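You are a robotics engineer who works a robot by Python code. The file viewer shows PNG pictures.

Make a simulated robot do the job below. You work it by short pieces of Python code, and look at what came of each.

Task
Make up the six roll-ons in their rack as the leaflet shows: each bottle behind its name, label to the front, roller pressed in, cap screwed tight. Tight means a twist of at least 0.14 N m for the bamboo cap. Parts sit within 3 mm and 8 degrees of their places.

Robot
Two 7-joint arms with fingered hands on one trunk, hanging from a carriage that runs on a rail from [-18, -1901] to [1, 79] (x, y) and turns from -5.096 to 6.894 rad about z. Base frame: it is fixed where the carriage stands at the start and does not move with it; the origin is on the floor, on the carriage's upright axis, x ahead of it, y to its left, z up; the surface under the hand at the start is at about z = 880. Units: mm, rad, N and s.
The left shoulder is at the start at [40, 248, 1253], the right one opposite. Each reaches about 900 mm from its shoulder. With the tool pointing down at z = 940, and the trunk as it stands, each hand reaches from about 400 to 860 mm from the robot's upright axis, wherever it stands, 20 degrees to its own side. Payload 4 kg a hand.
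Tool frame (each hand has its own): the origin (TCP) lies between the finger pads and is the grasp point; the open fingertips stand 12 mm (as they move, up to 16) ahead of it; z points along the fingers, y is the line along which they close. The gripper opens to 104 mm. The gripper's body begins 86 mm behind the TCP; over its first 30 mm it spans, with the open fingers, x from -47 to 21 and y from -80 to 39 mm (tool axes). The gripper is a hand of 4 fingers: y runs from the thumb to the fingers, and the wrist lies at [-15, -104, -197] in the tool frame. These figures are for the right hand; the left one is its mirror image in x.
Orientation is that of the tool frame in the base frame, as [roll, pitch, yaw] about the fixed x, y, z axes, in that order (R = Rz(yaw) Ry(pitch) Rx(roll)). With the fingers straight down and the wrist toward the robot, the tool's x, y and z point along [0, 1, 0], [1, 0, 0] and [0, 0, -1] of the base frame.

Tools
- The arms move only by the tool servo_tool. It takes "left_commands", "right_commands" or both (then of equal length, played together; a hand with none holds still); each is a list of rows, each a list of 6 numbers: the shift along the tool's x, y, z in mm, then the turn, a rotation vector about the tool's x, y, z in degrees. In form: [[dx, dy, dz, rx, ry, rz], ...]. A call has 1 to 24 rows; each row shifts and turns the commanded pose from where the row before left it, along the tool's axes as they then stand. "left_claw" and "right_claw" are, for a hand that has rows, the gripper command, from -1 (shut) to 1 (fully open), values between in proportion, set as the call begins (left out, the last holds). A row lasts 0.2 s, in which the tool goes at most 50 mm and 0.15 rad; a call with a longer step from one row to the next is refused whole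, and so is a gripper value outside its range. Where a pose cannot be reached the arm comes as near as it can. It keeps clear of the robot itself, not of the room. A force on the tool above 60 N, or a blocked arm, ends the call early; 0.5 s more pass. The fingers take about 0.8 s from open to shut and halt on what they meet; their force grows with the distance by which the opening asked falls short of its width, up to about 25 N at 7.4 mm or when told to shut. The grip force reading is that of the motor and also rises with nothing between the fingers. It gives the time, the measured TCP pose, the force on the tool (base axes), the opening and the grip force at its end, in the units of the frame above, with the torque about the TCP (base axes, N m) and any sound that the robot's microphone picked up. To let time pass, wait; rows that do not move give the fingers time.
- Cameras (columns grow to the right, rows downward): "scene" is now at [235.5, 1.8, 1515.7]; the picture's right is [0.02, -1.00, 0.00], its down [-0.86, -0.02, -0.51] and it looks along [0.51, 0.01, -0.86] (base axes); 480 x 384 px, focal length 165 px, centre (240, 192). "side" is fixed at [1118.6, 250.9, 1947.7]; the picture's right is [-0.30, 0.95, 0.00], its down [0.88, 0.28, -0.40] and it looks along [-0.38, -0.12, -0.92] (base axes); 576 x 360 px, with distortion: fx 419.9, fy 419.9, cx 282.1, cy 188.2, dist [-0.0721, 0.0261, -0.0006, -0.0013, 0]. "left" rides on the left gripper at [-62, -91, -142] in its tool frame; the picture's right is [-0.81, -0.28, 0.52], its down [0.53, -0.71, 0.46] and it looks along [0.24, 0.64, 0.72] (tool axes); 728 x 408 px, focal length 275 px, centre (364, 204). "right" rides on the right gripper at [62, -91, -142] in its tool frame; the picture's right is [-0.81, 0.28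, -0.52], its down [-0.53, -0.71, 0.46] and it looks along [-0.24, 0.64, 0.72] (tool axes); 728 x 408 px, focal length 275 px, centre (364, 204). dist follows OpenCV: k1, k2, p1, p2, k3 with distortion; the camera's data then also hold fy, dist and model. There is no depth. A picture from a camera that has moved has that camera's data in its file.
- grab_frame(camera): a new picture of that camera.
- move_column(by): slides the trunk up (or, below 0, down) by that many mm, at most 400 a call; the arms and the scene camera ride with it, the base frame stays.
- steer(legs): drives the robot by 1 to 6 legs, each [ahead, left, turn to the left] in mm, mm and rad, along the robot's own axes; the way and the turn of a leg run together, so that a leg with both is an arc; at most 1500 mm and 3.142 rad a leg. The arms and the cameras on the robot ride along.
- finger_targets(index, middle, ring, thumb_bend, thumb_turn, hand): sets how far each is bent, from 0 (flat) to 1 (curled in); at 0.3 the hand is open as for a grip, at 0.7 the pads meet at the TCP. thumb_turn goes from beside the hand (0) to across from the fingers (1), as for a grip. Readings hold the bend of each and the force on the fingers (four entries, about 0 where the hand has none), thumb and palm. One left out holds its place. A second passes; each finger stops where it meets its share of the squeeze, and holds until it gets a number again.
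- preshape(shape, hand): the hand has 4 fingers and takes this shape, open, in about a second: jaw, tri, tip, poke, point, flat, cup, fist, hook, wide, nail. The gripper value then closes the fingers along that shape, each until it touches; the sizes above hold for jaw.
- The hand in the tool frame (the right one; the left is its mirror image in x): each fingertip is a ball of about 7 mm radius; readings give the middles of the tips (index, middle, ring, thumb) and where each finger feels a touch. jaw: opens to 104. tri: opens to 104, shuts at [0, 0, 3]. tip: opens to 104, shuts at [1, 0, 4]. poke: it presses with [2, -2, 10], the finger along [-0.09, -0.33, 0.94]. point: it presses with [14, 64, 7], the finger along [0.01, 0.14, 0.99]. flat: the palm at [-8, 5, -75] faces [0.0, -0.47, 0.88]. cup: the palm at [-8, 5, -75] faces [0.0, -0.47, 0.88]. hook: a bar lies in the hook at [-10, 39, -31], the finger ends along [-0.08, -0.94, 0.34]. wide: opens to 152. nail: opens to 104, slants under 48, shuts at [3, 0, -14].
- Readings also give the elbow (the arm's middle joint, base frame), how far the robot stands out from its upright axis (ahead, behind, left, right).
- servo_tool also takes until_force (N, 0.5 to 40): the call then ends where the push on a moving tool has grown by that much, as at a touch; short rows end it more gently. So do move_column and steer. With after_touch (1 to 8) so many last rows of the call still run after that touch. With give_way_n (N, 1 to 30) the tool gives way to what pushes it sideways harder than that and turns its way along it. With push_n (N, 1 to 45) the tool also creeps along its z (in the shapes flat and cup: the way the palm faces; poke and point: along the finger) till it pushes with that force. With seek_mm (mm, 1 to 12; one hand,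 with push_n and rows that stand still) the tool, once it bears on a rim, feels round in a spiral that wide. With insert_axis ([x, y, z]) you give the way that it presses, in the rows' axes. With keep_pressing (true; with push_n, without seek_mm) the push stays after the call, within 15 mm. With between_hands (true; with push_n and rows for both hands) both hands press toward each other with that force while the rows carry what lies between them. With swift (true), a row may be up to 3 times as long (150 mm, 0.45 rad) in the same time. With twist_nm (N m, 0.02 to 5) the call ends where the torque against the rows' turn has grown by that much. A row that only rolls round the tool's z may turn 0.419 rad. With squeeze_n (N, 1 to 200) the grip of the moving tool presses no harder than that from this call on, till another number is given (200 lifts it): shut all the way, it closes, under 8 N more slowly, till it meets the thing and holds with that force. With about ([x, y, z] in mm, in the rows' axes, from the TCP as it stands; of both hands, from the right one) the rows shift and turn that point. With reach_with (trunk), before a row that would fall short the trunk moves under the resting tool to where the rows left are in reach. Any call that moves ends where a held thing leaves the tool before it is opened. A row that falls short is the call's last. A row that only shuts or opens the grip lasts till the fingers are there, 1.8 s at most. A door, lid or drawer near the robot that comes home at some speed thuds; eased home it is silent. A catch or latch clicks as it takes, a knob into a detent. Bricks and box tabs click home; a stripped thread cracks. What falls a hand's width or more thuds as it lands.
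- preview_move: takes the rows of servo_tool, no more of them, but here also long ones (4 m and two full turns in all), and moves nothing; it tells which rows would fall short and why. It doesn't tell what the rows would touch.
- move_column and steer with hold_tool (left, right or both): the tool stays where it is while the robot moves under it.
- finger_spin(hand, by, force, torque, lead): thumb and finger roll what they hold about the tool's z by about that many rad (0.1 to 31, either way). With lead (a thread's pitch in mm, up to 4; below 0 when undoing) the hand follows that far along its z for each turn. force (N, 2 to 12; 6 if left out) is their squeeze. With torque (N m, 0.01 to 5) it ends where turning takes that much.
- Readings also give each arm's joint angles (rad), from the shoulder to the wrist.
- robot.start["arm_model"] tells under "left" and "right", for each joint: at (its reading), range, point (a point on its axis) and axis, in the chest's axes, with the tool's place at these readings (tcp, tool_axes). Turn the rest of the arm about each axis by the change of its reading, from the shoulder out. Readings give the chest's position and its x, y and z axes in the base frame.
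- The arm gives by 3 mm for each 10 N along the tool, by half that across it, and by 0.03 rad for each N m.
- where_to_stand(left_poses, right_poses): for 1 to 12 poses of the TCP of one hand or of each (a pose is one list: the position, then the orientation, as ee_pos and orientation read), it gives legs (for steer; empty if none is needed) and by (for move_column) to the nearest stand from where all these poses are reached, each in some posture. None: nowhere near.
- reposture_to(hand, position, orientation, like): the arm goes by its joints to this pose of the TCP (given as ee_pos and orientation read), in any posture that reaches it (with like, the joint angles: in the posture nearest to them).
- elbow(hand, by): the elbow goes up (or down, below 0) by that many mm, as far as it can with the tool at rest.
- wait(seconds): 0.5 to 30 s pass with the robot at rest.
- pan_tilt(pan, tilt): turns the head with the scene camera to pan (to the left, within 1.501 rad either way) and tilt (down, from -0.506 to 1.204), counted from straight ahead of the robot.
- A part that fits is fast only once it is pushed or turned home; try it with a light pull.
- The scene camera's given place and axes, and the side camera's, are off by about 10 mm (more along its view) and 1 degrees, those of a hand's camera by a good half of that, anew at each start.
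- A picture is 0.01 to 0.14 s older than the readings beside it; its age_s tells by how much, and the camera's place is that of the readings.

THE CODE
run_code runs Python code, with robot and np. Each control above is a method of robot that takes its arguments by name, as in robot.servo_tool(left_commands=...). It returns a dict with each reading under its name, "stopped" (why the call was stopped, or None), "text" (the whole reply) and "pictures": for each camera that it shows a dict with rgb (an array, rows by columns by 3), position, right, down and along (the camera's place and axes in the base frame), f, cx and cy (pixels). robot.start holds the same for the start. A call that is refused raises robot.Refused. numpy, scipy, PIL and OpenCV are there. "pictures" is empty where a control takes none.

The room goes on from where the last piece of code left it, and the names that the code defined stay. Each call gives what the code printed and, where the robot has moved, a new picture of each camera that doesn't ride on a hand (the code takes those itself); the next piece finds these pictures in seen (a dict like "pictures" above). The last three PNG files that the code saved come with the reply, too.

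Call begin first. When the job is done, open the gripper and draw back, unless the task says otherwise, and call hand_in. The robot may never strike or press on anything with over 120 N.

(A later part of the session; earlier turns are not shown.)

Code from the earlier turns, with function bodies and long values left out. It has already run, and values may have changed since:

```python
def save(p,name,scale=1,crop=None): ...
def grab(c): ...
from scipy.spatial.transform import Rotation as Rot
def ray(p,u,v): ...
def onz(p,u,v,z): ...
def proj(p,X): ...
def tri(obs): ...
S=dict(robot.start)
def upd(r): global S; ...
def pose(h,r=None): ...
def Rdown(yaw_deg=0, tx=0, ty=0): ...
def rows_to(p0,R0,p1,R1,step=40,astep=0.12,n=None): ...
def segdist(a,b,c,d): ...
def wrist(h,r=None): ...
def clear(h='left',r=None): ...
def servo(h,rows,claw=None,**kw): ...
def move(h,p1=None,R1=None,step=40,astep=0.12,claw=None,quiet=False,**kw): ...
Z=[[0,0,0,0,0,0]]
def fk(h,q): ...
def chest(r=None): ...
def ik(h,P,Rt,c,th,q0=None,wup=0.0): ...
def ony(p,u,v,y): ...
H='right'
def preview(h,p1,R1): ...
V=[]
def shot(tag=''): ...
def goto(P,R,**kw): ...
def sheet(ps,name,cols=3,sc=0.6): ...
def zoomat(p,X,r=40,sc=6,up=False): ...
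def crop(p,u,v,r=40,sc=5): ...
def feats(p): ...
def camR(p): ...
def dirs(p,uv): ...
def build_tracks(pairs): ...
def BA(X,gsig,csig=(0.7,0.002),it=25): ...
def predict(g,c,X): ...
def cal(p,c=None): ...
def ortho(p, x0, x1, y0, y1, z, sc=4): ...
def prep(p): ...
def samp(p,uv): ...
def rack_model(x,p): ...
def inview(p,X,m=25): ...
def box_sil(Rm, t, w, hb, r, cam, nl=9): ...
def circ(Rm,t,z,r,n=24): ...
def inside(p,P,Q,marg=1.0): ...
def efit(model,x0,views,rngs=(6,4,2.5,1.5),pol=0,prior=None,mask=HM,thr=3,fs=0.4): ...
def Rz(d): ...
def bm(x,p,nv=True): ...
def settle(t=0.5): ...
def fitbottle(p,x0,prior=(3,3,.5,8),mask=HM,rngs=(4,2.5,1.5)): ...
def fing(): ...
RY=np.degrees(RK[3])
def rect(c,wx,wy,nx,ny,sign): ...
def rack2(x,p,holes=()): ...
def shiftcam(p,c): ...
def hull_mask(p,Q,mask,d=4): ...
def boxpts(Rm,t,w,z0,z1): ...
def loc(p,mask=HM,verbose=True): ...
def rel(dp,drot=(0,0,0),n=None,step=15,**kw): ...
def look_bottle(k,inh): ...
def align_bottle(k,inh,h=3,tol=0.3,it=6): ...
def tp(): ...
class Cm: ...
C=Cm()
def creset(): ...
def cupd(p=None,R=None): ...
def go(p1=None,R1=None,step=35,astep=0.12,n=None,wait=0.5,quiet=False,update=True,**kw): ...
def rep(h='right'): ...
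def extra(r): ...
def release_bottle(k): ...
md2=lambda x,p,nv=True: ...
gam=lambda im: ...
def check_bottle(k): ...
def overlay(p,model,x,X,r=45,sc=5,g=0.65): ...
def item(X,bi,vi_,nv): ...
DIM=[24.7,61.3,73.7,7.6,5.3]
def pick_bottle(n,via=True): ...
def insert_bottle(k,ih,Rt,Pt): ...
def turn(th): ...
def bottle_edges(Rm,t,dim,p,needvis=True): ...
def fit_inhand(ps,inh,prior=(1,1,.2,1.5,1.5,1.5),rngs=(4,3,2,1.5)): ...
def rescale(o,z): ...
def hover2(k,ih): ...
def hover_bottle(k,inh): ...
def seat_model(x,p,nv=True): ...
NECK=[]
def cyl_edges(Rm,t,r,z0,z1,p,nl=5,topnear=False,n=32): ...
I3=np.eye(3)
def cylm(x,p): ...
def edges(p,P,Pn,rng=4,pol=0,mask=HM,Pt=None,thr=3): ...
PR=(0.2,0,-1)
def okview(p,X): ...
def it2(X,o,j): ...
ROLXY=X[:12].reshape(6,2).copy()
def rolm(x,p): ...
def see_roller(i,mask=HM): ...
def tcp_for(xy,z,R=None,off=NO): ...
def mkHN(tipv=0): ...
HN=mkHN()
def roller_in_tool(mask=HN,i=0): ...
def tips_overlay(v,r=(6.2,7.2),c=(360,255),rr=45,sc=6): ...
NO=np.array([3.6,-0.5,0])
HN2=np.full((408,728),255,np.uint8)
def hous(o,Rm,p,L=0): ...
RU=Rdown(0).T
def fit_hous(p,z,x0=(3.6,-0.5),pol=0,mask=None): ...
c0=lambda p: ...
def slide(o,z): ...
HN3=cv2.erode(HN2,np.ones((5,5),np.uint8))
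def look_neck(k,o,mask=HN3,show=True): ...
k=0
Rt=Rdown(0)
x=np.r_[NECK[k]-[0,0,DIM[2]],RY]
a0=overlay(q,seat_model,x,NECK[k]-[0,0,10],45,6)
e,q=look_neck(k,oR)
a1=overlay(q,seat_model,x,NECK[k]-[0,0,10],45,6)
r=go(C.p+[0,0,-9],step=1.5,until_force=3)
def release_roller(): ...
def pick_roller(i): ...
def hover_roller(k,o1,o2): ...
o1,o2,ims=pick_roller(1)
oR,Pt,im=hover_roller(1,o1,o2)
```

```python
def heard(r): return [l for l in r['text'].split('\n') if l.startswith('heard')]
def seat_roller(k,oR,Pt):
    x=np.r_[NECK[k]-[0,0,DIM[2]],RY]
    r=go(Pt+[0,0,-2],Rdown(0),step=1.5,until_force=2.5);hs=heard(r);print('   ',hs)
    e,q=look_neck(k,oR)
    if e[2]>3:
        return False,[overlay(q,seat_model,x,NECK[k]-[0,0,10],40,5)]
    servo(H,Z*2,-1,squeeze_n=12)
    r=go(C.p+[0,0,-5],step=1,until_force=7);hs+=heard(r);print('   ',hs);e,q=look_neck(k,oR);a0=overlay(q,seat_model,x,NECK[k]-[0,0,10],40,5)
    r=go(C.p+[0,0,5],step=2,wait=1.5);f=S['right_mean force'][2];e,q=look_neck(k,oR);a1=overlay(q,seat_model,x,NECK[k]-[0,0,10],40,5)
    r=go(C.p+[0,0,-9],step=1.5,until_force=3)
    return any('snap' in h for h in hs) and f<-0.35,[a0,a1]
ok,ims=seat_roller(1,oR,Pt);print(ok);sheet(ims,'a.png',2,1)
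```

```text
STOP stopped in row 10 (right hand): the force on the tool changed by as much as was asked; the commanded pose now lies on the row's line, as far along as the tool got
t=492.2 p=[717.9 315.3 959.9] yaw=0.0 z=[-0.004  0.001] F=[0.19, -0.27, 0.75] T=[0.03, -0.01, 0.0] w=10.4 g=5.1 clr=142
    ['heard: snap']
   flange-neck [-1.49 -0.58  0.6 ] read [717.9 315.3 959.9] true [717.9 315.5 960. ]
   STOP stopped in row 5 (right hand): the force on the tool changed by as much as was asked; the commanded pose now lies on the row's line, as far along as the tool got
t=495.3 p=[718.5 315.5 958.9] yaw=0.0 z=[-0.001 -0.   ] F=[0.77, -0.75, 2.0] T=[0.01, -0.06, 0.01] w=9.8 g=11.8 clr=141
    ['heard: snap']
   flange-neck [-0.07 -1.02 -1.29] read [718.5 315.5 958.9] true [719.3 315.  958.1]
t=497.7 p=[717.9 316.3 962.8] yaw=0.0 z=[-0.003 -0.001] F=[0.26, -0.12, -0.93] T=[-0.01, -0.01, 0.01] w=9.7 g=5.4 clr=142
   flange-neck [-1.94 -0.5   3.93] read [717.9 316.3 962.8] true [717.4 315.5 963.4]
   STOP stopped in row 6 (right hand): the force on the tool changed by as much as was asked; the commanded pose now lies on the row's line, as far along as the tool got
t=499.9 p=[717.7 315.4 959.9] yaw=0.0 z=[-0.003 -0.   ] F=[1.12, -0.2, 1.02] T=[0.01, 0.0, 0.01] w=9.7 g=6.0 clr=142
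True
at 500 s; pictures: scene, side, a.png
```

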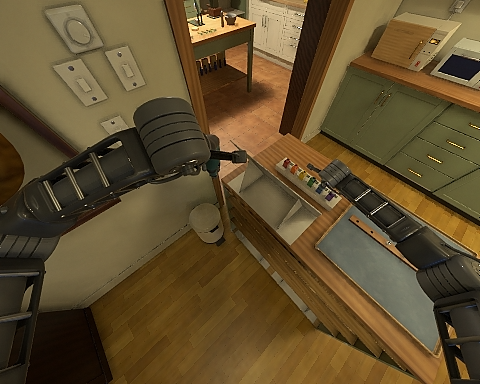

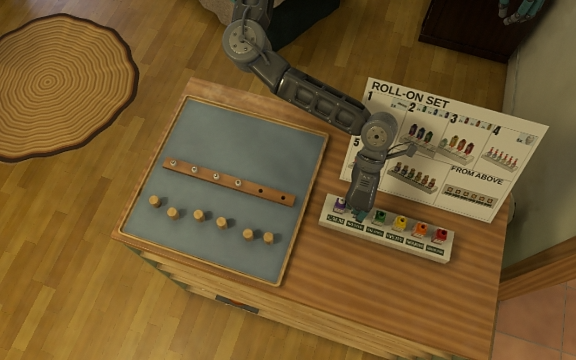

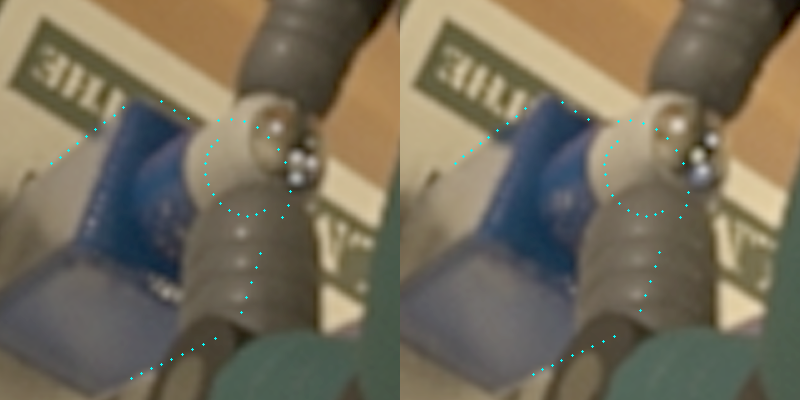

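```python
release_roller();allims=[]
for k in (2,3):
    print('=====',k)
    o1,o2,ims=pick_roller(k);oR,Pt,im=hover_roller(k,o1,o2)
    ok,ims2=seat_roller(k,oR,Pt);print('OK',ok);allims+=[ims[1],im,ims2[-1]];sheet(allims,'a.png',3,1)
    if not ok: break
    release_roller()
```

```text
t=504.1 p=[ 717.7  315.8 1009.9] yaw=0.0 z=[-0.003 -0.001] F=[0.27, -0.14, 0.03] T=[0.02, -0.01, -0.01] w=24.2 g=0.0 clr=157
===== 2
   seen [-0.28 -0.61] 0.1 [24]
   seen [-0.1 -0.3] 0.07 [21]
   STOP stopped in row 11 (right hand): the force on the tool changed by as much as was asked; the commanded pose now lies on the row's line, as far along as the tool got
t=515.9 p=[726.3 -11.7 890.6] yaw=-0.1 z=[ 0.002 -0.001] F=[-0.15, 0.29, 1.52] T=[-0.01, 0.02, 0.03] w=24.1 g=0.1 clr=331
   tips [[1.9, 20.6, -12.9], [-8.4, -3.7, -47.9], [-25.2, -6.7, -55.4], [2.2, -20.3, -14.4]] ff [0.0, 0.0, 0.1, 0.0, 1.8, 0.0] {'right_touch': [None, None, None, [-1.8, -16.5, -6.6]]}
   roller in tool [  1.22  -0.84 -11.4 ] world [725.446 -10.466] 0.12 [26]
   STOP stopped in row 4 (right hand): the force on the tool changed by as much as was asked; the commanded pose now lies on the row's line, as far along as the tool got
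t=518.8 p=[725.1 -15.  889.3] yaw=-0.1 z=[ 0.002 -0.001] F=[1.14, -0.19, 1.08] T=[-0.01, 0.01, -0.01] w=24.5 g=0.2 clr=334
   roller in tool [  5.    -0.04 -12.71] world [725.051  -9.992] 0.18 [31]
t=521.4 p=[728.2 -14.4 890.8] yaw=-0.1 z=[ 0.004 -0.001] F=[2.78, -0.78, 0.0] T=[0.01, 0.01, 0.05] w=18.3 g=7.7 clr=334
   tips [[2.2, 17.8, -12.4], [-7.9, -2.4, -57.5], [-26.0, -3.6, -65.1], [2.8, -13.5, -16.5]] ff [6.9, 0.0, 0.1, 0.1, 4.3, 0.0] {'right_touch': [[-2.7, 13.0, -6.6], None, None, [3.9, -8.1, -15.4]]}
t=525.1 p=[725.7 -14.6 946.3] yaw=-0.1 z=[ 0.002 -0.001] F=[0.39, -0.14, 0.01] T=[0.02, -0.02, 0.01] w=12.6 g=3.9 clr=329
   tips [[3.3, 13.6, -13.8], [-8.4, -3.5, -55.2], [-25.5, -4.5, -61.6], [2.4, -12.6, -15.4]] ff [1.9, 0.1, 0.0, 0.0, 2.3, 0.1] {'right_touch': [[4.6, 8.6, -14.8], None, None, [3.4, -6.7, -12.3]]}
   og [ 4.525 -0.883 -7.1  ] ol [ 5.058 -0.215 -6.7  ]
   flange-neck [-0.82 -0.14 24.65] read [718.4 366.9 984.5] true [718.7 366.3 983.7]
   flange-neck [-0.93 -0.03 17.6 ] read [718.8 366.8 977.2] true [718.5 366.4 976.7]
   flange-neck [ 0.06  0.18 14.69] read [720.2 367.3 973.8] true [719.5 366.6 973.8]
   flange-neck [-0.85 -1.26 13.31] read [719.3 365.8 971.9] true [718.6 365.1 972.4]
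   in-hand [[6.0, -2.5], [4.2, 1.9], [6.3, -0.1], [3.2, -0.8]]
   STOP stopped in row 6 (right hand): the force on the tool changed by as much as was asked; the commanded pose now lies on the row's line, as far along as the tool got
t=536.0 p=[719.8 366.4 966.6] yaw=-0.1 z=[0.002 0.001] F=[0.43, -0.23, 1.5] T=[0.04, 0.0, -0.02] w=12.0 g=4.1 clr=129
    []
   flange-neck [-0.66  0.45  8.23] read [719.8 366.4 966.6] true [718.8 366.7 967.3]
OK False
at 536 s; pictures: scene, side, a.png
```

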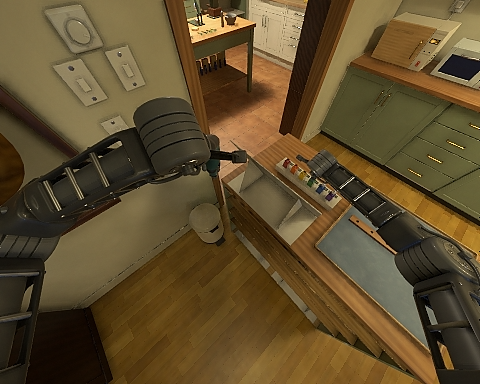

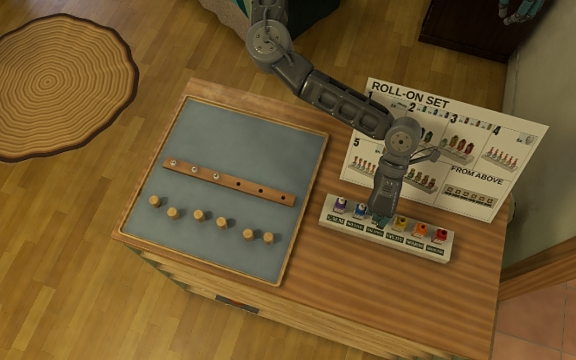

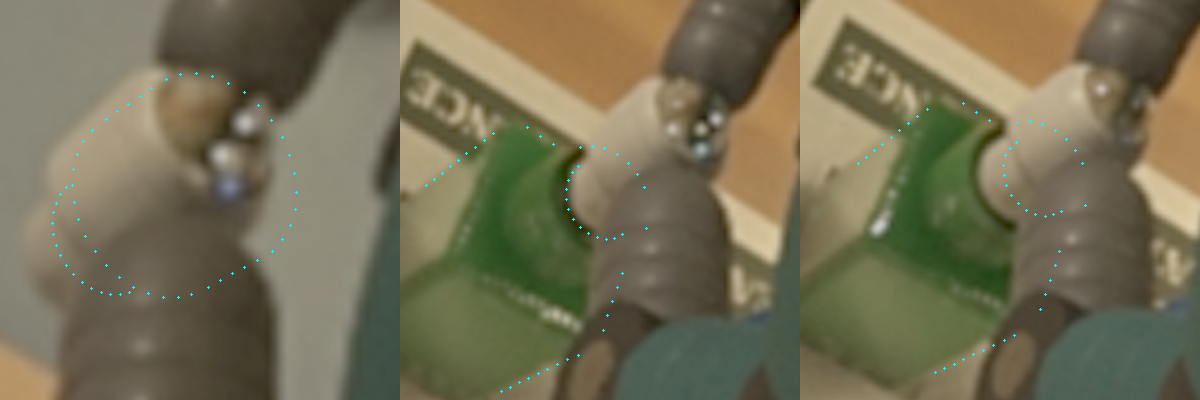

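```python
go(C.p+[0,0,12],step=4);fing()
go([*C.p[:2],1005],step=15,quiet=True);go([700,200,1005],step=25,quiet=True);go([660,60,960],step=25,quiet=True);go([660,40,915],step=15);fing()
p=cal(shot('r'));save(gam(crop(p,365,245,35,14)),'a.png')
```

```text
t=537.4 p=[718.5 366.6 976.6] yaw=-0.1 z=[ 0.002 -0.001] F=[-0.26, -0.01, 0.35] T=[-0.01, -0.03, 0.0] w=11.9 g=3.6 clr=131
   tips [[2.9, 12.5, -14.5], [-7.9, -3.8, -54.6], [-25.0, -5.1, -61.9], [2.0, -12.4, -16.4]] ff [2.7, 0.0, 0.0, 0.0, 3.6, 0.1] {'right_touch': [[3.5, 8.0, -14.1], None, None, [3.3, -5.5, -13.1]]}
t=545.2 p=[660.8  40.5 915.4] yaw=-0.1 z=[ 0.002 -0.001] F=[-0.21, 0.15, -0.53] T=[-0.04, 0.01, 0.0] w=11.8 g=3.4 clr=252
   tips [[2.9, 12.5, -14.5], [-8.6, -3.6, -54.1], [-25.0, -5.1, -61.9], [2.2, -11.8, -15.2]] ff [2.2, 0.1, 0.1, 0.1, 2.7, 0.1] {'right_touch': [[3.9, 8.0, -14.1], None, None, [3.2, -5.1, -12.9]]}
at 545 s; pictures: scene, side, a.png
```

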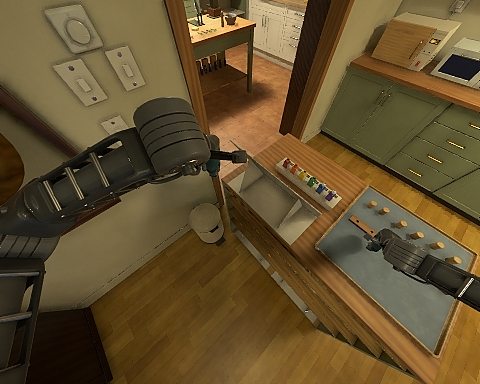

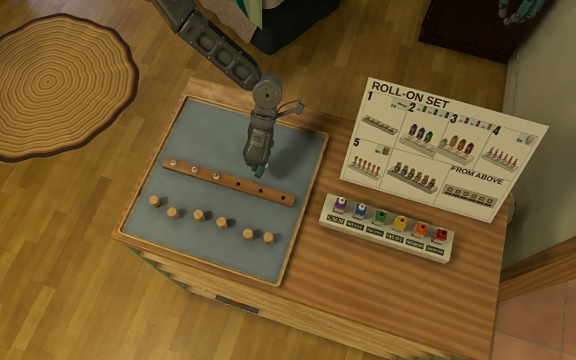

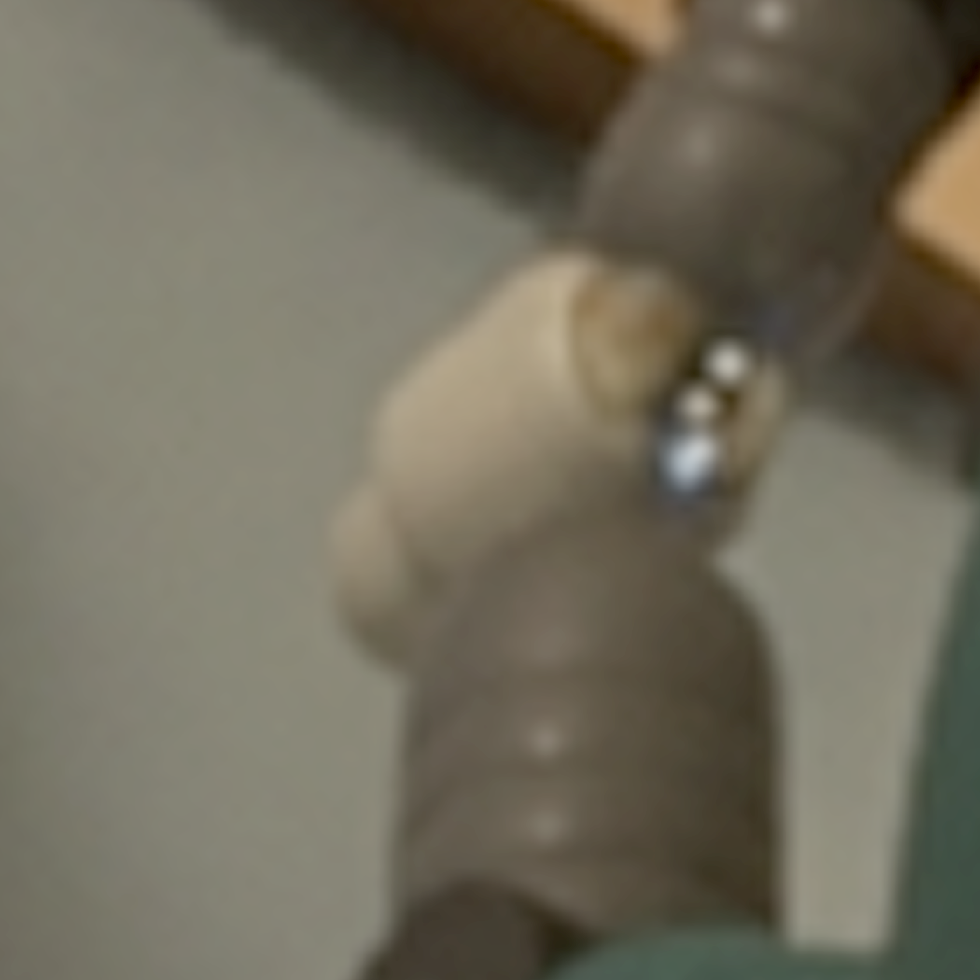

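```python
def rmodel(x,p,L=7.5):
    Rm=Rot.from_rotvec(np.radians([x[3],x[4],0])).as_matrix()@RU
    o=np.array(x[:3])-Rm@[0,0,7.5]
    P,N,T,v=hous(o,Rm,p,L);uv=proj(p,P);c=uv.mean(0);return P,N,T,v&(uv[:,0]<c[0]+7)
ims=[]
for pp,x0 in ((p,[4.4,0.1,-11.7,0,0]),):
    for pri in ([1,1,1,5,5],[.3,.3,3,15,15]):
        x,m,n=efit(rmodel,x0,[pp],rngs=(3,2,1.5),prior=pri,mask=HN2);print(x,m,n);ims.append(overlay(pp,rmodel,x,c0(pp),25,10))
        Rm=Rot.from_rotvec(np.radians([x[3],x[4],0])).as_matrix()@RU;print('flange',x[:3]-Rm@[0,0,7.5],'tip',x[:3]-Rm@[0,0,15])
pl2=cal([v for v in V if v['tag']=='r'][-9]);
for v in [v for v in V if v['tag']=='r'][-12:]:
    if v['S']['right_ee_pos'][2]>940 and v['S']['right_gripper_width']<11:
        pp=cal(v);x2,m,n=efit(rmodel,[4.3,-1.4,-14.2,0,0],[pp],rngs=(3,2,1.5),prior=[1,1,1,5,5],mask=HN2);print('ref',x2,m,n);ims.append(overlay(pp,rmodel,x2,c0(pp),25,10))
sheet(ims,'a.png',3,0.9)
```

```text
Traceback (most recent call last):
  File "code66", line 9, in <module>
    x,m,n=efit(rmodel,x0,[pp],rngs=(3,2,1.5),prior=pri,mask=HN2);print(x,m,n);ims.append(overlay(pp,rmodel,x,c0(pp),25,10))
          ~~~~^^^^^^^^^^^^^^^^^^^^^^^^^^^^^^^^^^^^^^^^^^^^^^^^^^
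  File "code19", line 48, in efit
    s=least_squares(f,x,loss='cauchy',f_scale=max(fs,rng/5),max_nfev=15,x_scale='jac');x=s.x
  File "code19", line 45, in f
    r=[((proj(p,(model(x,p,False) if nv else model(x,p))[0])-t)*n).sum(1)[ok] for p,t,n,ok in E]
         ~~~~~~~~~~~~~~~~~~~~~~~~~~~~~~~~~~~~~~~~~~~~~~~~~~~^~
ValueError: operands could not be broadcast together with shapes (42,2) (84,2)
at 545 s; pictures: none, as the robot has not moved
```

```python
def rmodel(x,p):
    Rm=Rot.from_rotvec(np.radians([x[3],x[4],0])).as_matrix()@RU
    o=np.array(x[:3])-Rm@[0,0,7.5]
    P,N,T,v=hous(o,Rm,p,7.5);uv=proj(p,P);c=uv.mean(0);return P,N,T,v&(uv[:,0]<c[0]+7)
ims=[]
for pri in ([1,1,1,5,5],[.3,.3,3,15,15]):
    x,m,n=efit(rmodel,[4.4,0.1,-11.7,0,0],[p],rngs=(3,2,1.5),prior=pri,mask=HN2);print(x,m,n);ims.append(overlay(p,rmodel,x,c0(p),25,10))
    Rm=Rot.from_rotvec(np.radians([x[3],x[4],0])).as_matrix()@RU;print('flange',x[:3]-Rm@[0,0,7.5],'tip',x[:3]-Rm@[0,0,15])
for v in [v for v in V if v['tag']=='r']:
    if v['S']['right_ee_pos'][2]>940 and v['S']['right_gripper_width']<11:
        pp=cal(v);x2,m,n=efit(rmodel,[4.3,-1.4,-14.2,0,0],[pp],rngs=(3,2,1.5),prior=[1,1,1,5,5],mask=HN2);print('ref',x2,m,n);ims.append(overlay(pp,rmodel,x2,c0(pp),25,10))
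sheet(ims,'a.png',2,1)
```

```text
[  6.18    0.522 -12.975  12.371   1.151] 0.18612292617460366 [25]
flange [ 6.33  -1.085 -5.651] tip [ 6.479 -2.692  1.674]
[  6.424   0.077 -13.656  12.58    1.298] 0.18881708585837548 [25]
flange [ 6.593 -1.556 -6.338] tip [ 6.761 -3.189  0.98 ]
ref [  4.506  -1.807 -14.066   1.704   1.74 ] 0.1033400851385488 [21]
ref [  4.672  -1.333 -14.607   0.031  -0.236] 0.1010243509095084 [23]
at 545 s; pictures: a.png
```

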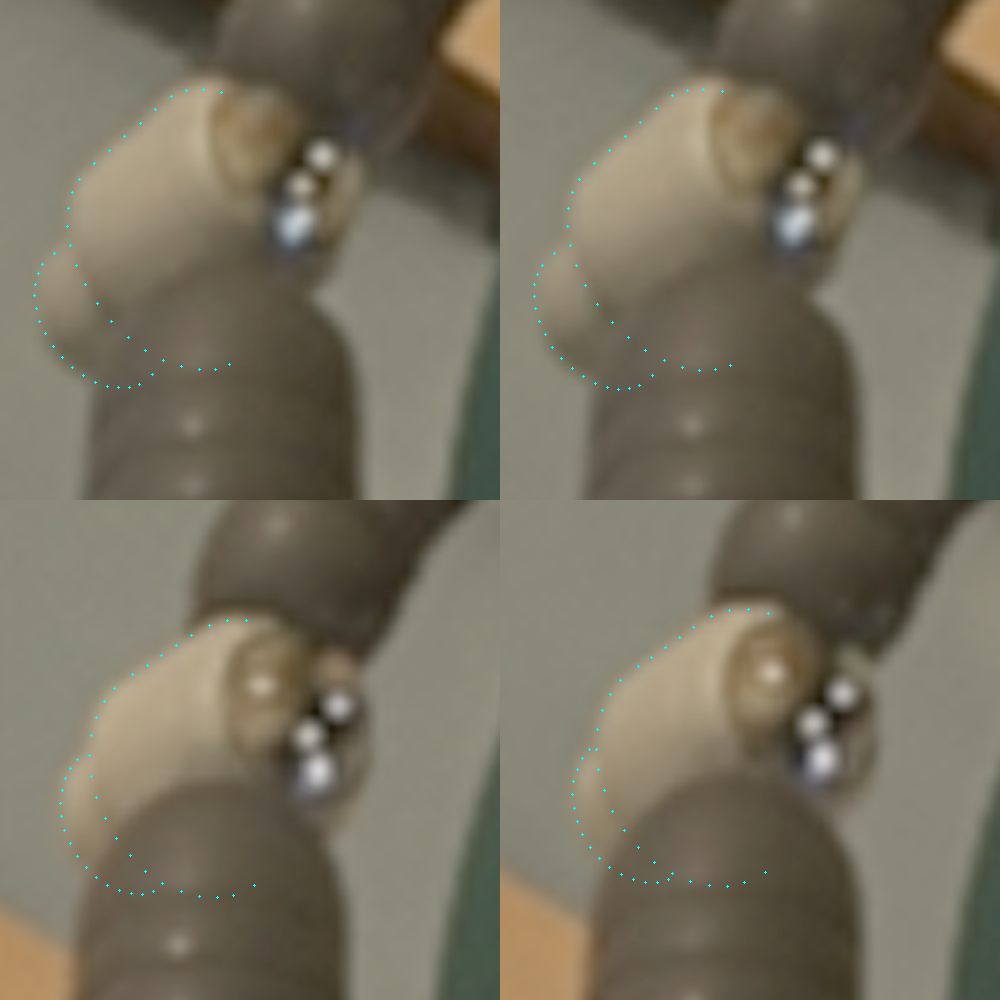

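```python
tipo=np.array([6.1,-2.2,2.5]);Rt=Rdown(0)@Rot.from_rotvec(np.radians([-11,0,0])).as_matrix()
def holem(x,p):
    P,N,T,d=circ(I3,np.r_[x[:2],0],897.9,x[2]);return P,N,T,np.ones(len(P),bool)
hx=np.r_[ROLXY[2],897.9]
go([680,20,935],step=15,quiet=True);go(hx-Rt@tipo+[0,0,22],Rt,step=15,astep=0.06,quiet=True)
ims=[]
for h in (16,10):
    go(hx-Rt@tipo+[0,0,h],quiet=True);p=cal(shot('r'))
    x,m,n=efit(holem,[*hx[:2],5.5],[p],rngs=(4,2,1.5),pol=1,prior=[3,3,1],mask=HN3);print(x,m,n,'tip',pose(H)[0]+pose(H)[1]@tipo)
    ims.append(overlay(p,holem,x,hx+[0,0,8],35,7))
rep();fing();sheet(ims,'a.png',2,1)
```

```text
(reanchor) [2.522 1.678 6.426]
[723.463  -9.399   5.356] 0.05059798086511988 [24] tip [726.984  -8.2   920.346]
[722.21   -9.239   5.383] 0.062367520275964976 [14] tip [725.03   -9.217 909.142]
t=550.7 p=[726.8 -15.3 912. ] yaw=0.1 z=[ 0.161 -0.006] F=[-0.06, -0.08, 0.09] T=[0.0, 0.0, 0.0] w=11.9 g=3.2 clr=320
   tips [[2.9, 12.5, -14.5], [-8.6, -3.6, -54.1], [-25.0, -5.1, -61.9], [3.2, -11.7, -16.2]] ff [2.4, 0.1, 0.0, 0.0, 3.0, 0.1] {'right_touch': [[4.3, 8.1, -14.0], None, None, [3.9, -6.0, -12.4]]}
at 551 s; pictures: scene, side, a.png
```

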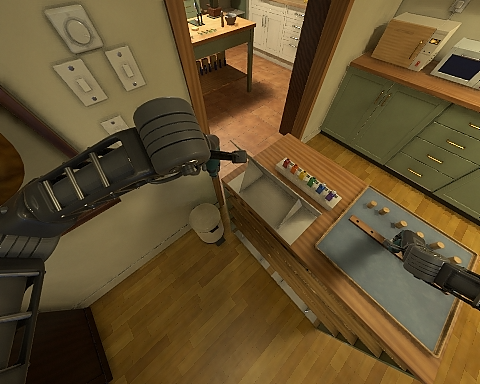

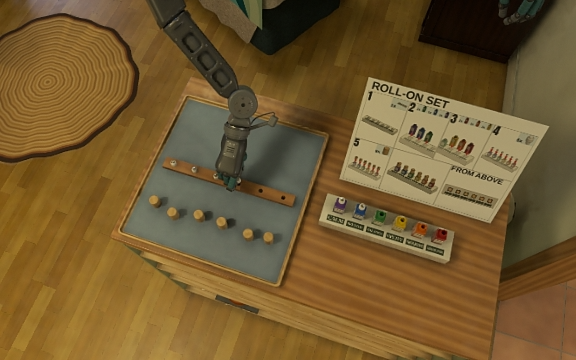

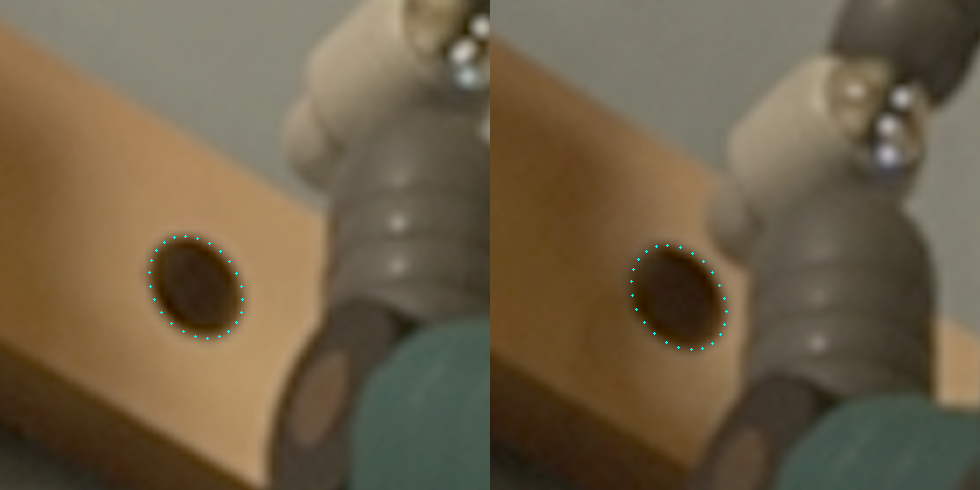

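```python
print(S['right_joint angles'])
hx=np.array([722.8,-9.4,897.9]);Rt=C.R
for h in (6,3.5):
    go(hx-Rt@tipo+[0,0,h],quiet=True);p=cal(shot('r'))
    x,m,n=efit(holem,[*hx[:2],5.37],[p],rngs=(4,2,1.5),pol=1,prior=[3,3,.01],mask=HN3);print(x,m,n,'tip',pose(H)[0]+pose(H)[1]@tipo)
a0=overlay(p,holem,x,hx+[0,0,8],35,7)
r=go(hx-Rt@tipo+[0,0,-7],step=1,until_force=1.2);fing();print('tip',pose(H)[0]+pose(H)[1]@tipo)
p=cal(shot('r'));sheet([a0,overlay(p,holem,x,hx+[0,0,8],35,7)],'a.png',2,1)
```

```text
[0.595, 1.632, -1.318, 1.895, -2.859, 0.878, -1.211]
[722.12   -8.504   5.37 ] 0.09779966955982869 [10] tip [724.184  -8.905 906.436]
   (reanchor) [1.257 0.491 4.844]
[722.439  -8.45    5.37 ] 0.10724281477920626 [9] tip [724.084  -8.905 906.236]
   STOP stopped in row 14 (right hand): the force on the tool changed by as much as was asked; the commanded pose now lies on the row's line, as far along as the tool got
t=556.8 p=[725.3 -15.1 899.3] yaw=-0.3 z=[ 0.156 -0.01 ] F=[0.19, -0.24, 0.04] T=[-0.01, -0.03, 0.01] w=12.0 g=3.5 clr=320
   tips [[2.9, 12.5, -14.5], [-8.6, -3.6, -54.1], [-25.0, -5.1, -61.9], [3.2, -11.7, -16.2]] ff [2.7, 0.0, 0.0, 0.0, 3.3, 0.0] {'right_touch': [[3.5, 7.6, -14.3], None, None, [3.9, -6.4, -13.1]]}
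tip [723.558  -9.014 896.433]
at 557 s; pictures: scene, side, a.png
```

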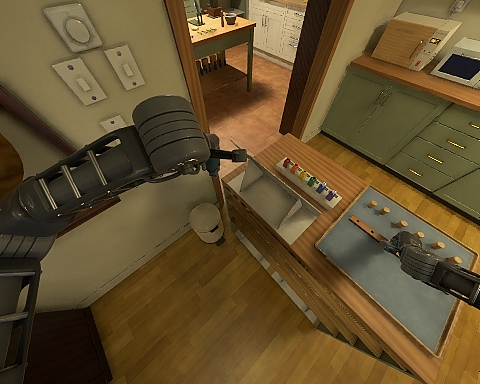

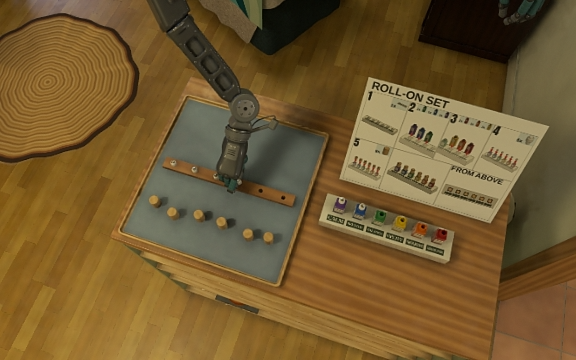

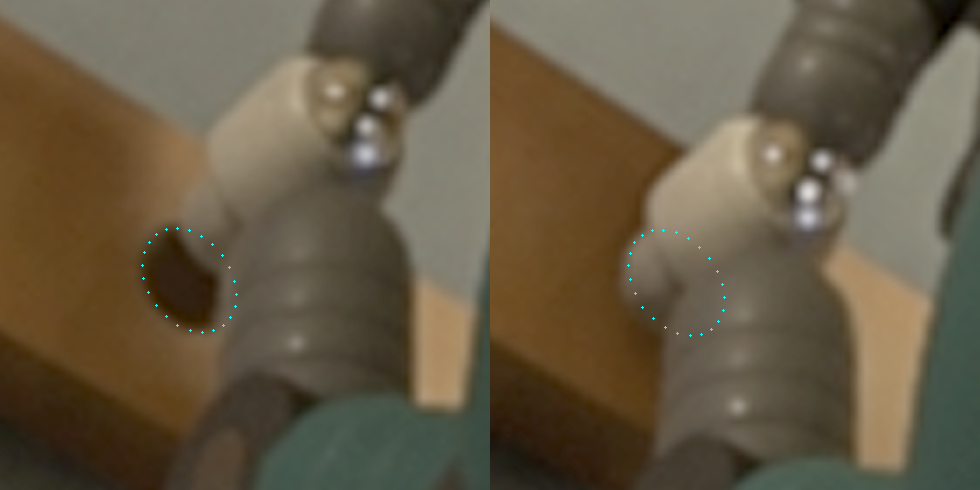

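```python
tipo=slide(tipo,1.2);print(tipo)
go(C.p+[0,0,9],step=4,quiet=True)
Rt=Rdown(25)@Rot.from_rotvec(np.radians([-11.5,0,0])).as_matrix()
hx=np.array([722.5,-8.9,897.9])
go(hx-Rt@tipo+[0,0,14],Rt,astep=0.06);print(S['right_joint angles'])
D=[]
for h in (12,9,6,3.5):
    go(hx-Rt@tipo+[0,0,h],Rt,quiet=True);p=cal(shot('r'))
    x,m,n=efit(holem,[*hx[:2],5.37],[p],rngs=(4,2,1.5),pol=1,prior=[3,3,.01],mask=HN3);t=pose(H)[0]+pose(H)[1]@tipo;print(x,m,n,'tip',t);D.append(t[:2]-x[:2])
a0=overlay(p,holem,x,hx+[0,0,8],35,7);print(D)
x5,m,n=efit(rmodel,[6.18,0.5,-13,12.4,1.1],[p],rngs=(3,2,1.5),prior=[1,1,1,5,5],mask=HN2);print(x5)
sheet([a0,overlay(p,rmodel,x5,c0(p),24.5,10)],'a.png',2,1)
```

```text
[ 6.635 -3.003  1.2  ]
t=564.1 p=[727.8 -14.1 913.6] yaw=24.9 z=[0.18  0.088] F=[0.14, -0.25, 0.07] T=[0.02, 0.01, 0.01] w=11.7 g=3.9 clr=379
[1.876, 1.871, -2.442, 1.864, -2.836, 0.471, -1.845]
[721.676 -10.253   5.37 ] 0.2057281038488989 [13] tip [722.549  -9.032 910.007]
[723.764  -9.757   5.37 ] 0.15120695582064514 [10] tip [722.947  -8.329 906.02 ]
[721.946 -11.339   5.37 ] 0.13104533398999713 [7] tip [722.247 -10.229 903.42 ]
[723.561 -10.427   5.37 ] 0.11757312916405384 [5] tip [722.547  -9.529 900.12 ]
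[array([0.873, 1.22 ]), array([-0.817,  1.428]), array([0.301, 1.11 ]), array([-1.014,  0.898])]
[  6.749   1.894 -13.821  13.238  -0.781]
at 568 s; pictures: scene, side, a.png
```

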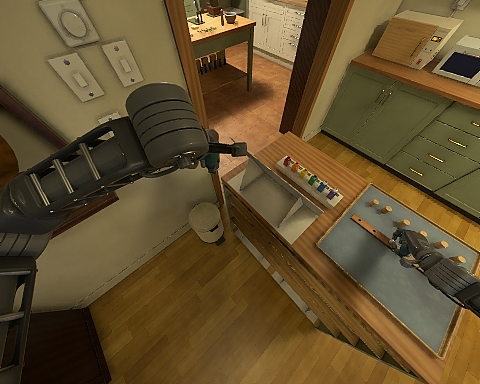

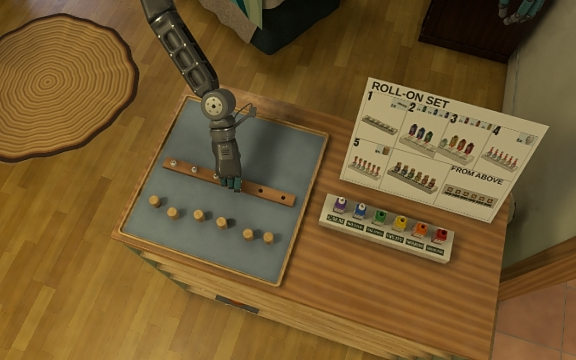

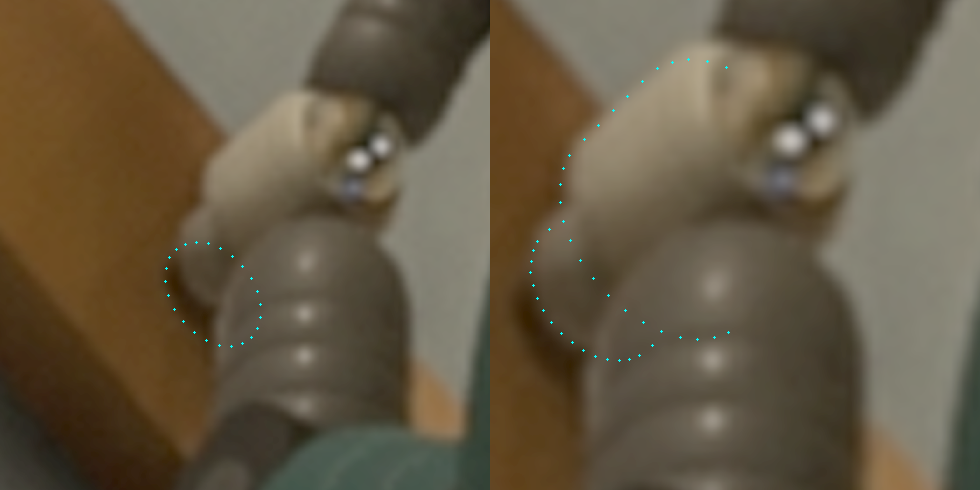

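```python
base=hx-Rt@tipo+[-0.7,-1.4,0]
go(base+[0,0,3],Rt,quiet=True)
r=go(base+[0,0,-7],Rt,step=1,until_force=1.5);fing();print('tip',pose(H)[0]+pose(H)[1]@tipo)
p=cal(shot('r'));save(overlay(p,holem,x,hx+[0,0,8],35,10),'a.png')
```

```text
t=572.2 p=[728.4 -15.9 896.3] yaw=24.9 z=[0.172 0.086] F=[0.72, 0.01, 0.03] T=[0.0, 0.01, 0.03] w=11.5 g=3.4 clr=383
   tips [[3.7, 13.3, -13.8], [-8.6, -3.6, -54.1], [-25.0, -5.1, -61.9], [2.7, -12.0, -14.4]] ff [3.3, 0.0, 0.1, 0.1, 3.5, 0.0] {'right_touch': [[4.3, 7.8, -14.7], None, None, [5.4, -6.8, -13.1]]}
tip [723.131 -11.026 894.578]
at 572 s; pictures: scene, side, a.png
```

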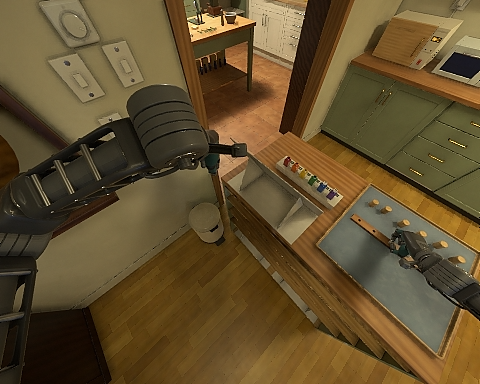

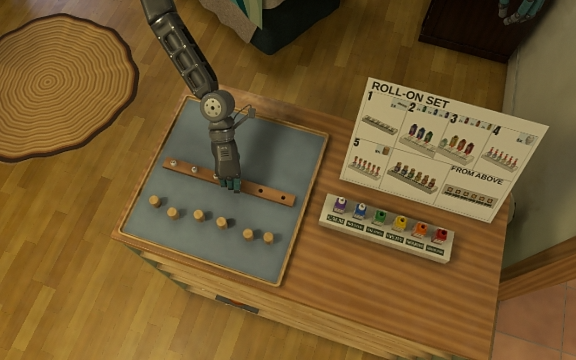

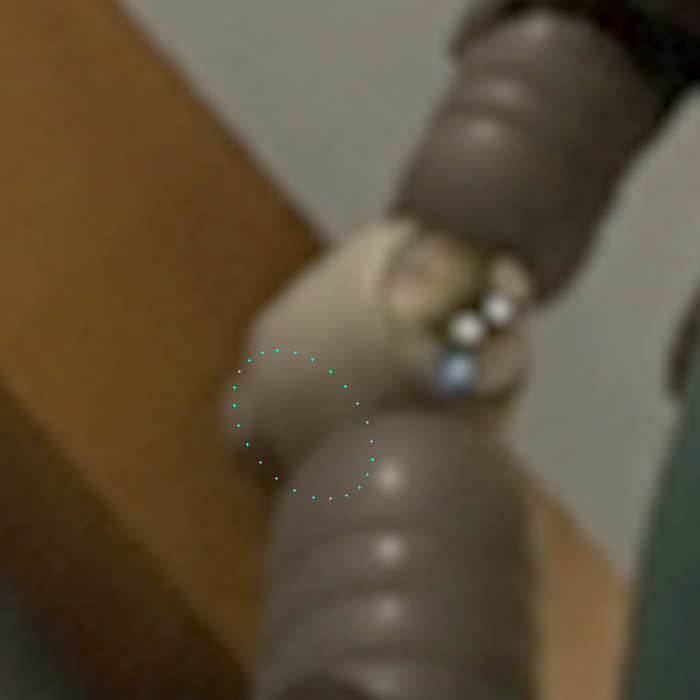

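```python
print(S['right_joint angles'],S['chest position'])
r=upd(robot.move_column(by=-4.5,until_force=1.5));print(r['stopped']);settle();rep();fing();print('tip',pose(H)[0]+pose(H)[1]@tipo,S['chest position'])
p=cal(shot('r'));save(overlay(p,holem,x,hx+[0,0,8],35,10),'a.png')
```

```text
[1.979, 1.871, -2.56, 1.826, -2.855, 0.454, -1.841] [1.1, 71.4, 1312.6]
the force on the tool changed by as much as was asked; the commanded pose is now the measured one
t=573.9 p=[727.9 -15.2 891.6] yaw=24.9 z=[0.172 0.086] F=[0.21, 0.05, 0.79] T=[0.01, -0.01, 0.01] w=10.7 g=3.6 clr=384
   tips [[2.3, 13.1, -13.2], [-8.6, -3.6, -54.1], [-25.0, -5.1, -61.9], [2.7, -12.0, -14.4]] ff [2.6, 0.0, 0.0, 0.0, 3.5, 0.0] {'right_touch': [[4.6, 7.9, -13.6], None, None, [4.0, -6.6, -11.7]]}
tip [722.631 -10.326 889.878] [1.0, 70.5, 1311.3]
at 574 s; pictures: scene, side, a.png
```

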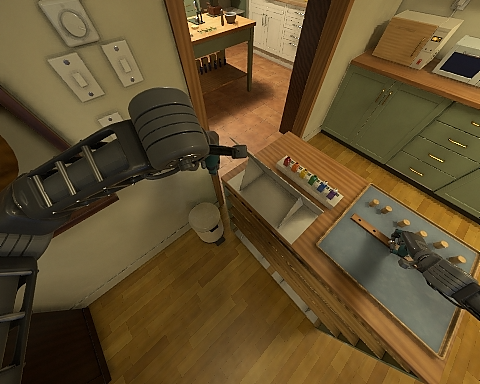

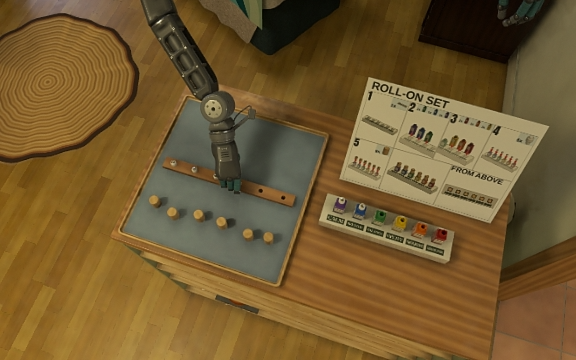

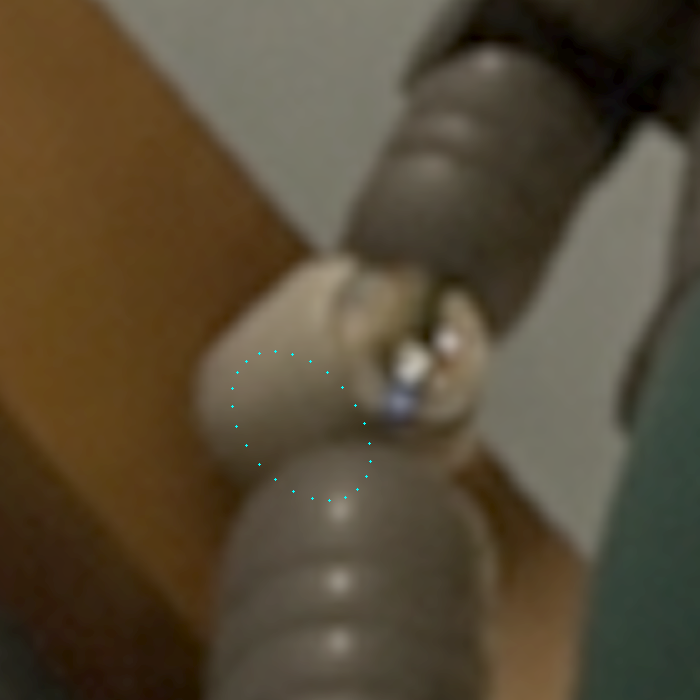

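```python
servo(H,Z*4,-0.56);rep();fing()
upd(robot.move_column(by=30));settle();creset()
go(C.p+[0,0,60],Rdown(5),quiet=True);print(S['right_joint angles'],S['right_elbow'])
if S['right_joint angles'][2]<-2.1:
    upd(robot.elbow(hand='right',by=-50));settle();creset();print(S['right_joint angles'],S['right_elbow'])
def pick_roller(i,yaw=0):
    xy=ROLXY[i]
    if C.p[1]>200: go([730,160,1010],Rdown(0),quiet=True)
    turn(0.8)
    servo(H,Z*3,-0.62)
    go(tcp_for(xy,990),Rdown(yaw),quiet=True)
    go(tcp_for(xy,935),Rdown(yaw),quiet=True)
    est=[]
    for z in (926,919,912):
        go(tcp_for(xy,z),quiet=True);p=cal(shot('r'))
        x,m,n=efit(rolm,xy,[p],rngs=(5,2.5,1.5),pol=PR,prior=[3,3],mask=HN2);est.append(x);print('   seen',np.round(x-xy,2),round(m,2),n)
    d=np.mean(est,0)-xy;assert np.abs(d).max()<4
    xy=xy+0.8*d;ROLXY[i]=xy
    go(tcp_for(xy,904),quiet=True);print('   q',S['right_joint angles'])
    r=go(tcp_for(xy,887),step=1.5,until_force=1.8);fing();assert r['stopped'] and pose(H)[0][2]<893
    o,im=roller_in_tool(HN,i)
    for t in range(3):
        if abs(o[0]-NO[0]-0.3)<1.3 and abs(o[1]+0.9)<1.6: break
        C.p=np.r_[tcp_for(xy,0)[:2],C.p[2]]
        go(C.p+[0,0,2.5]+0.4*C.R@[o[0]-NO[0]-0.3,o[1]+0.9,0],quiet=True);r=go(C.p+[0,0,-7],step=1.5,until_force=1.8,quiet=True);o,im=roller_in_tool(HN,i)
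    r=servo(H,Z*3,-1,squeeze_n=5,push_n=2);r=servo(H,Z*3,-1,squeeze_n=8);rep();fing()
    pg=cal(shot('r'));creset();zg=pose(H)[0][2]
    assert S['right_gripper_width']<12.5 and zg<891.6,'bad grip'
    og,m,n=fit_hous(pg,zg-897.9)
    go(C.p+[0,0,16],step=4,quiet=True);go(C.p+[0,0,40],step=15);fing()
    pl=cal(shot('r'));ol,m,n=fit_hous(pl,-6.7,slide(og,-6.7)[:2]);print('   og',og,'ol',ol)
    x5,m,n=efit(rmodel,[4.5,-1.5,-14.2,0,0],[pl],rngs=(3,2,1.5),prior=[1,1,1,5,5],mask=HN2);print('   5dof',x5)
    assert 7<S['right_gripper_width']<12 and np.abs(x5[3:]).max()<5,'tilted'
    return slide(og,-6.7),ol,[overlay(pg,lambda x,p:hous(og,RU,p),None,c0(pg),25,8),overlay(pl,rmodel,x5,c0(pl),25,8)]
ROLXY[2]=[723,-9.8]
o1,o2,ims=pick_roller(2)
oR,Pt,im=hover_roller(2,o1,o2)
sheet(ims+[im],'a.png',3,1)
```

```text
t=575.8 p=[727.2 -15.  892.4] yaw=24.9 z=[0.171 0.085] F=[0.34, 0.23, 2.19] T=[-0.06, 0.02, 0.04] w=25.6 g=0.1 clr=383
   tips [[3.2, 18.4, -13.0], [-8.2, -3.9, -47.6], [-25.5, -7.2, -55.1], [1.6, -20.8, -15.9]] ff [0.0, 0.0, 0.0, 0.0, 3.4, 0.0] {'right_touch': [None, None, None, [-2.0, -21.1, -7.4]]}
[1.714, 1.778, -2.135, 1.913, -2.431, 0.897, -1.834] [432.2, -300.4, 1312.5]
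[2.206, 1.897, -2.508, 1.908, -2.475, 0.991, -1.981] [412.5, -306.5, 1271.3]
turn None [2.1, 72.1, 0.798] [1.0, 71.3, 1342.5]
t=582.9 p=[728.6 -15.8 982.7] yaw=4.8 z=[-0.006  0.004] F=[-0.07, -0.23, -0.13] T=[-0.01, 0.05, -0.03] w=23.1 g=0.0 clr=344
   seen [1.78 0.03] 0.18 [26]
   seen [1.08 0.82] 0.11 [25]
   seen [0.39 0.33] 0.09 [21]
   q [1.869, 1.45, -2.58, 1.756, -2.574, 0.775, -1.386]
   STOP stopped in row 10 (right hand): the force on the tool changed by as much as was asked; the commanded pose now lies on the row's line, as far along as the tool got
t=593.7 p=[723.7 -11.2 890.8] yaw=0.0 z=[ 0.003 -0.001] F=[-0.02, -0.06, 0.45] T=[0.02, -0.04, 0.01] w=19.1 g=0.0 clr=330
   tips [[1.9, 17.1, -13.6], [-9.0, -4.0, -46.2], [-25.5, -7.2, -55.1], [1.7, -17.2, -15.4]] ff [1.5, 0.0, 0.0, 0.0, 0.0, 0.0] {'right_touch': [[6.4, 13.2, -5.7], None, None, None]}
   roller in tool [  2.07  -0.33 -11.2 ] world [723.342  -9.116] 0.19 [28]
   STOP stopped in row 4 (right hand): the force on the tool changed by as much as was asked; the commanded pose now lies on the row's line, as far along as the tool got
   roller in tool [  2.18  -1.25 -11.7 ] world [723.13  -10.009] 0.17 [29]
   STOP stopped in row 4 (right hand): the force on the tool changed by as much as was asked; the commanded pose now lies on the row's line, as far along as the tool got
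   roller in tool [  5.14  -0.19 -11.81] world [723.783  -8.451] 0.19 [28]
t=601.5 p=[726.2 -13.1 889.6] yaw=0.1 z=[ 0.003 -0.001] F=[0.36, 0.23, 2.44] T=[0.0, -0.01, 0.04] w=10.1 g=8.1 clr=333
   tips [[2.7, 11.6, -14.1], [-7.4, -2.2, -58.5], [-25.0, -4.6, -65.3], [2.3, -13.9, -15.6]] ff [9.7, 0.0, 0.0, 0.0, 6.9, 0.0] {'right_touch': [[4.0, 9.8, -10.1], None, None, [3.2, -8.4, -14.0]]}
t=604.8 p=[724.2 -12.1 946.1] yaw=0.1 z=[ 0.002 -0.001] F=[0.21, -0.38, 0.31] T=[0.0, 0.01, 0.02] w=10.0 g=8.1 clr=327
   tips [[2.8, 12.0, -12.5], [-7.4, -2.2, -58.5], [-25.0, -4.6, -65.3], [1.2, -12.6, -14.4]] ff [7.0, 0.0, 0.1, 0.1, 6.8, 0.0] {'right_touch': [[1.7, 6.3, -12.6], None, None, [2.5, -7.6, -13.7]]}
   og [ 5.067 -2.344 -8.3  ] ol [ 3.277 -2.659 -6.7  ]
   5dof [  3.321  -2.758 -14.19    0.57    0.311]
   flange-neck [ 2.55  0.44 26.34] read [725.  367.3 985.2] true [723.6 367.8 985.4]
   flange-neck [-0.68 -0.37 18.75] read [720.8 367.2 977.8] true [720.4 367.  977.8]
   flange-neck [ 1.49 -1.04 14.68] read [722.2 367.1 973.8] true [722.5 366.3 973.7]
   flange-neck [-1.17 -0.58 12.17] read [720.6 367.8 971.5] true [719.8 366.7 971.2]
   in-hand [[2.7, -0.2], [3.0, 0.7], [4.3, -0.9], [3.5, 0.3]]
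at 613 s; pictures: scene, side, a.png
```

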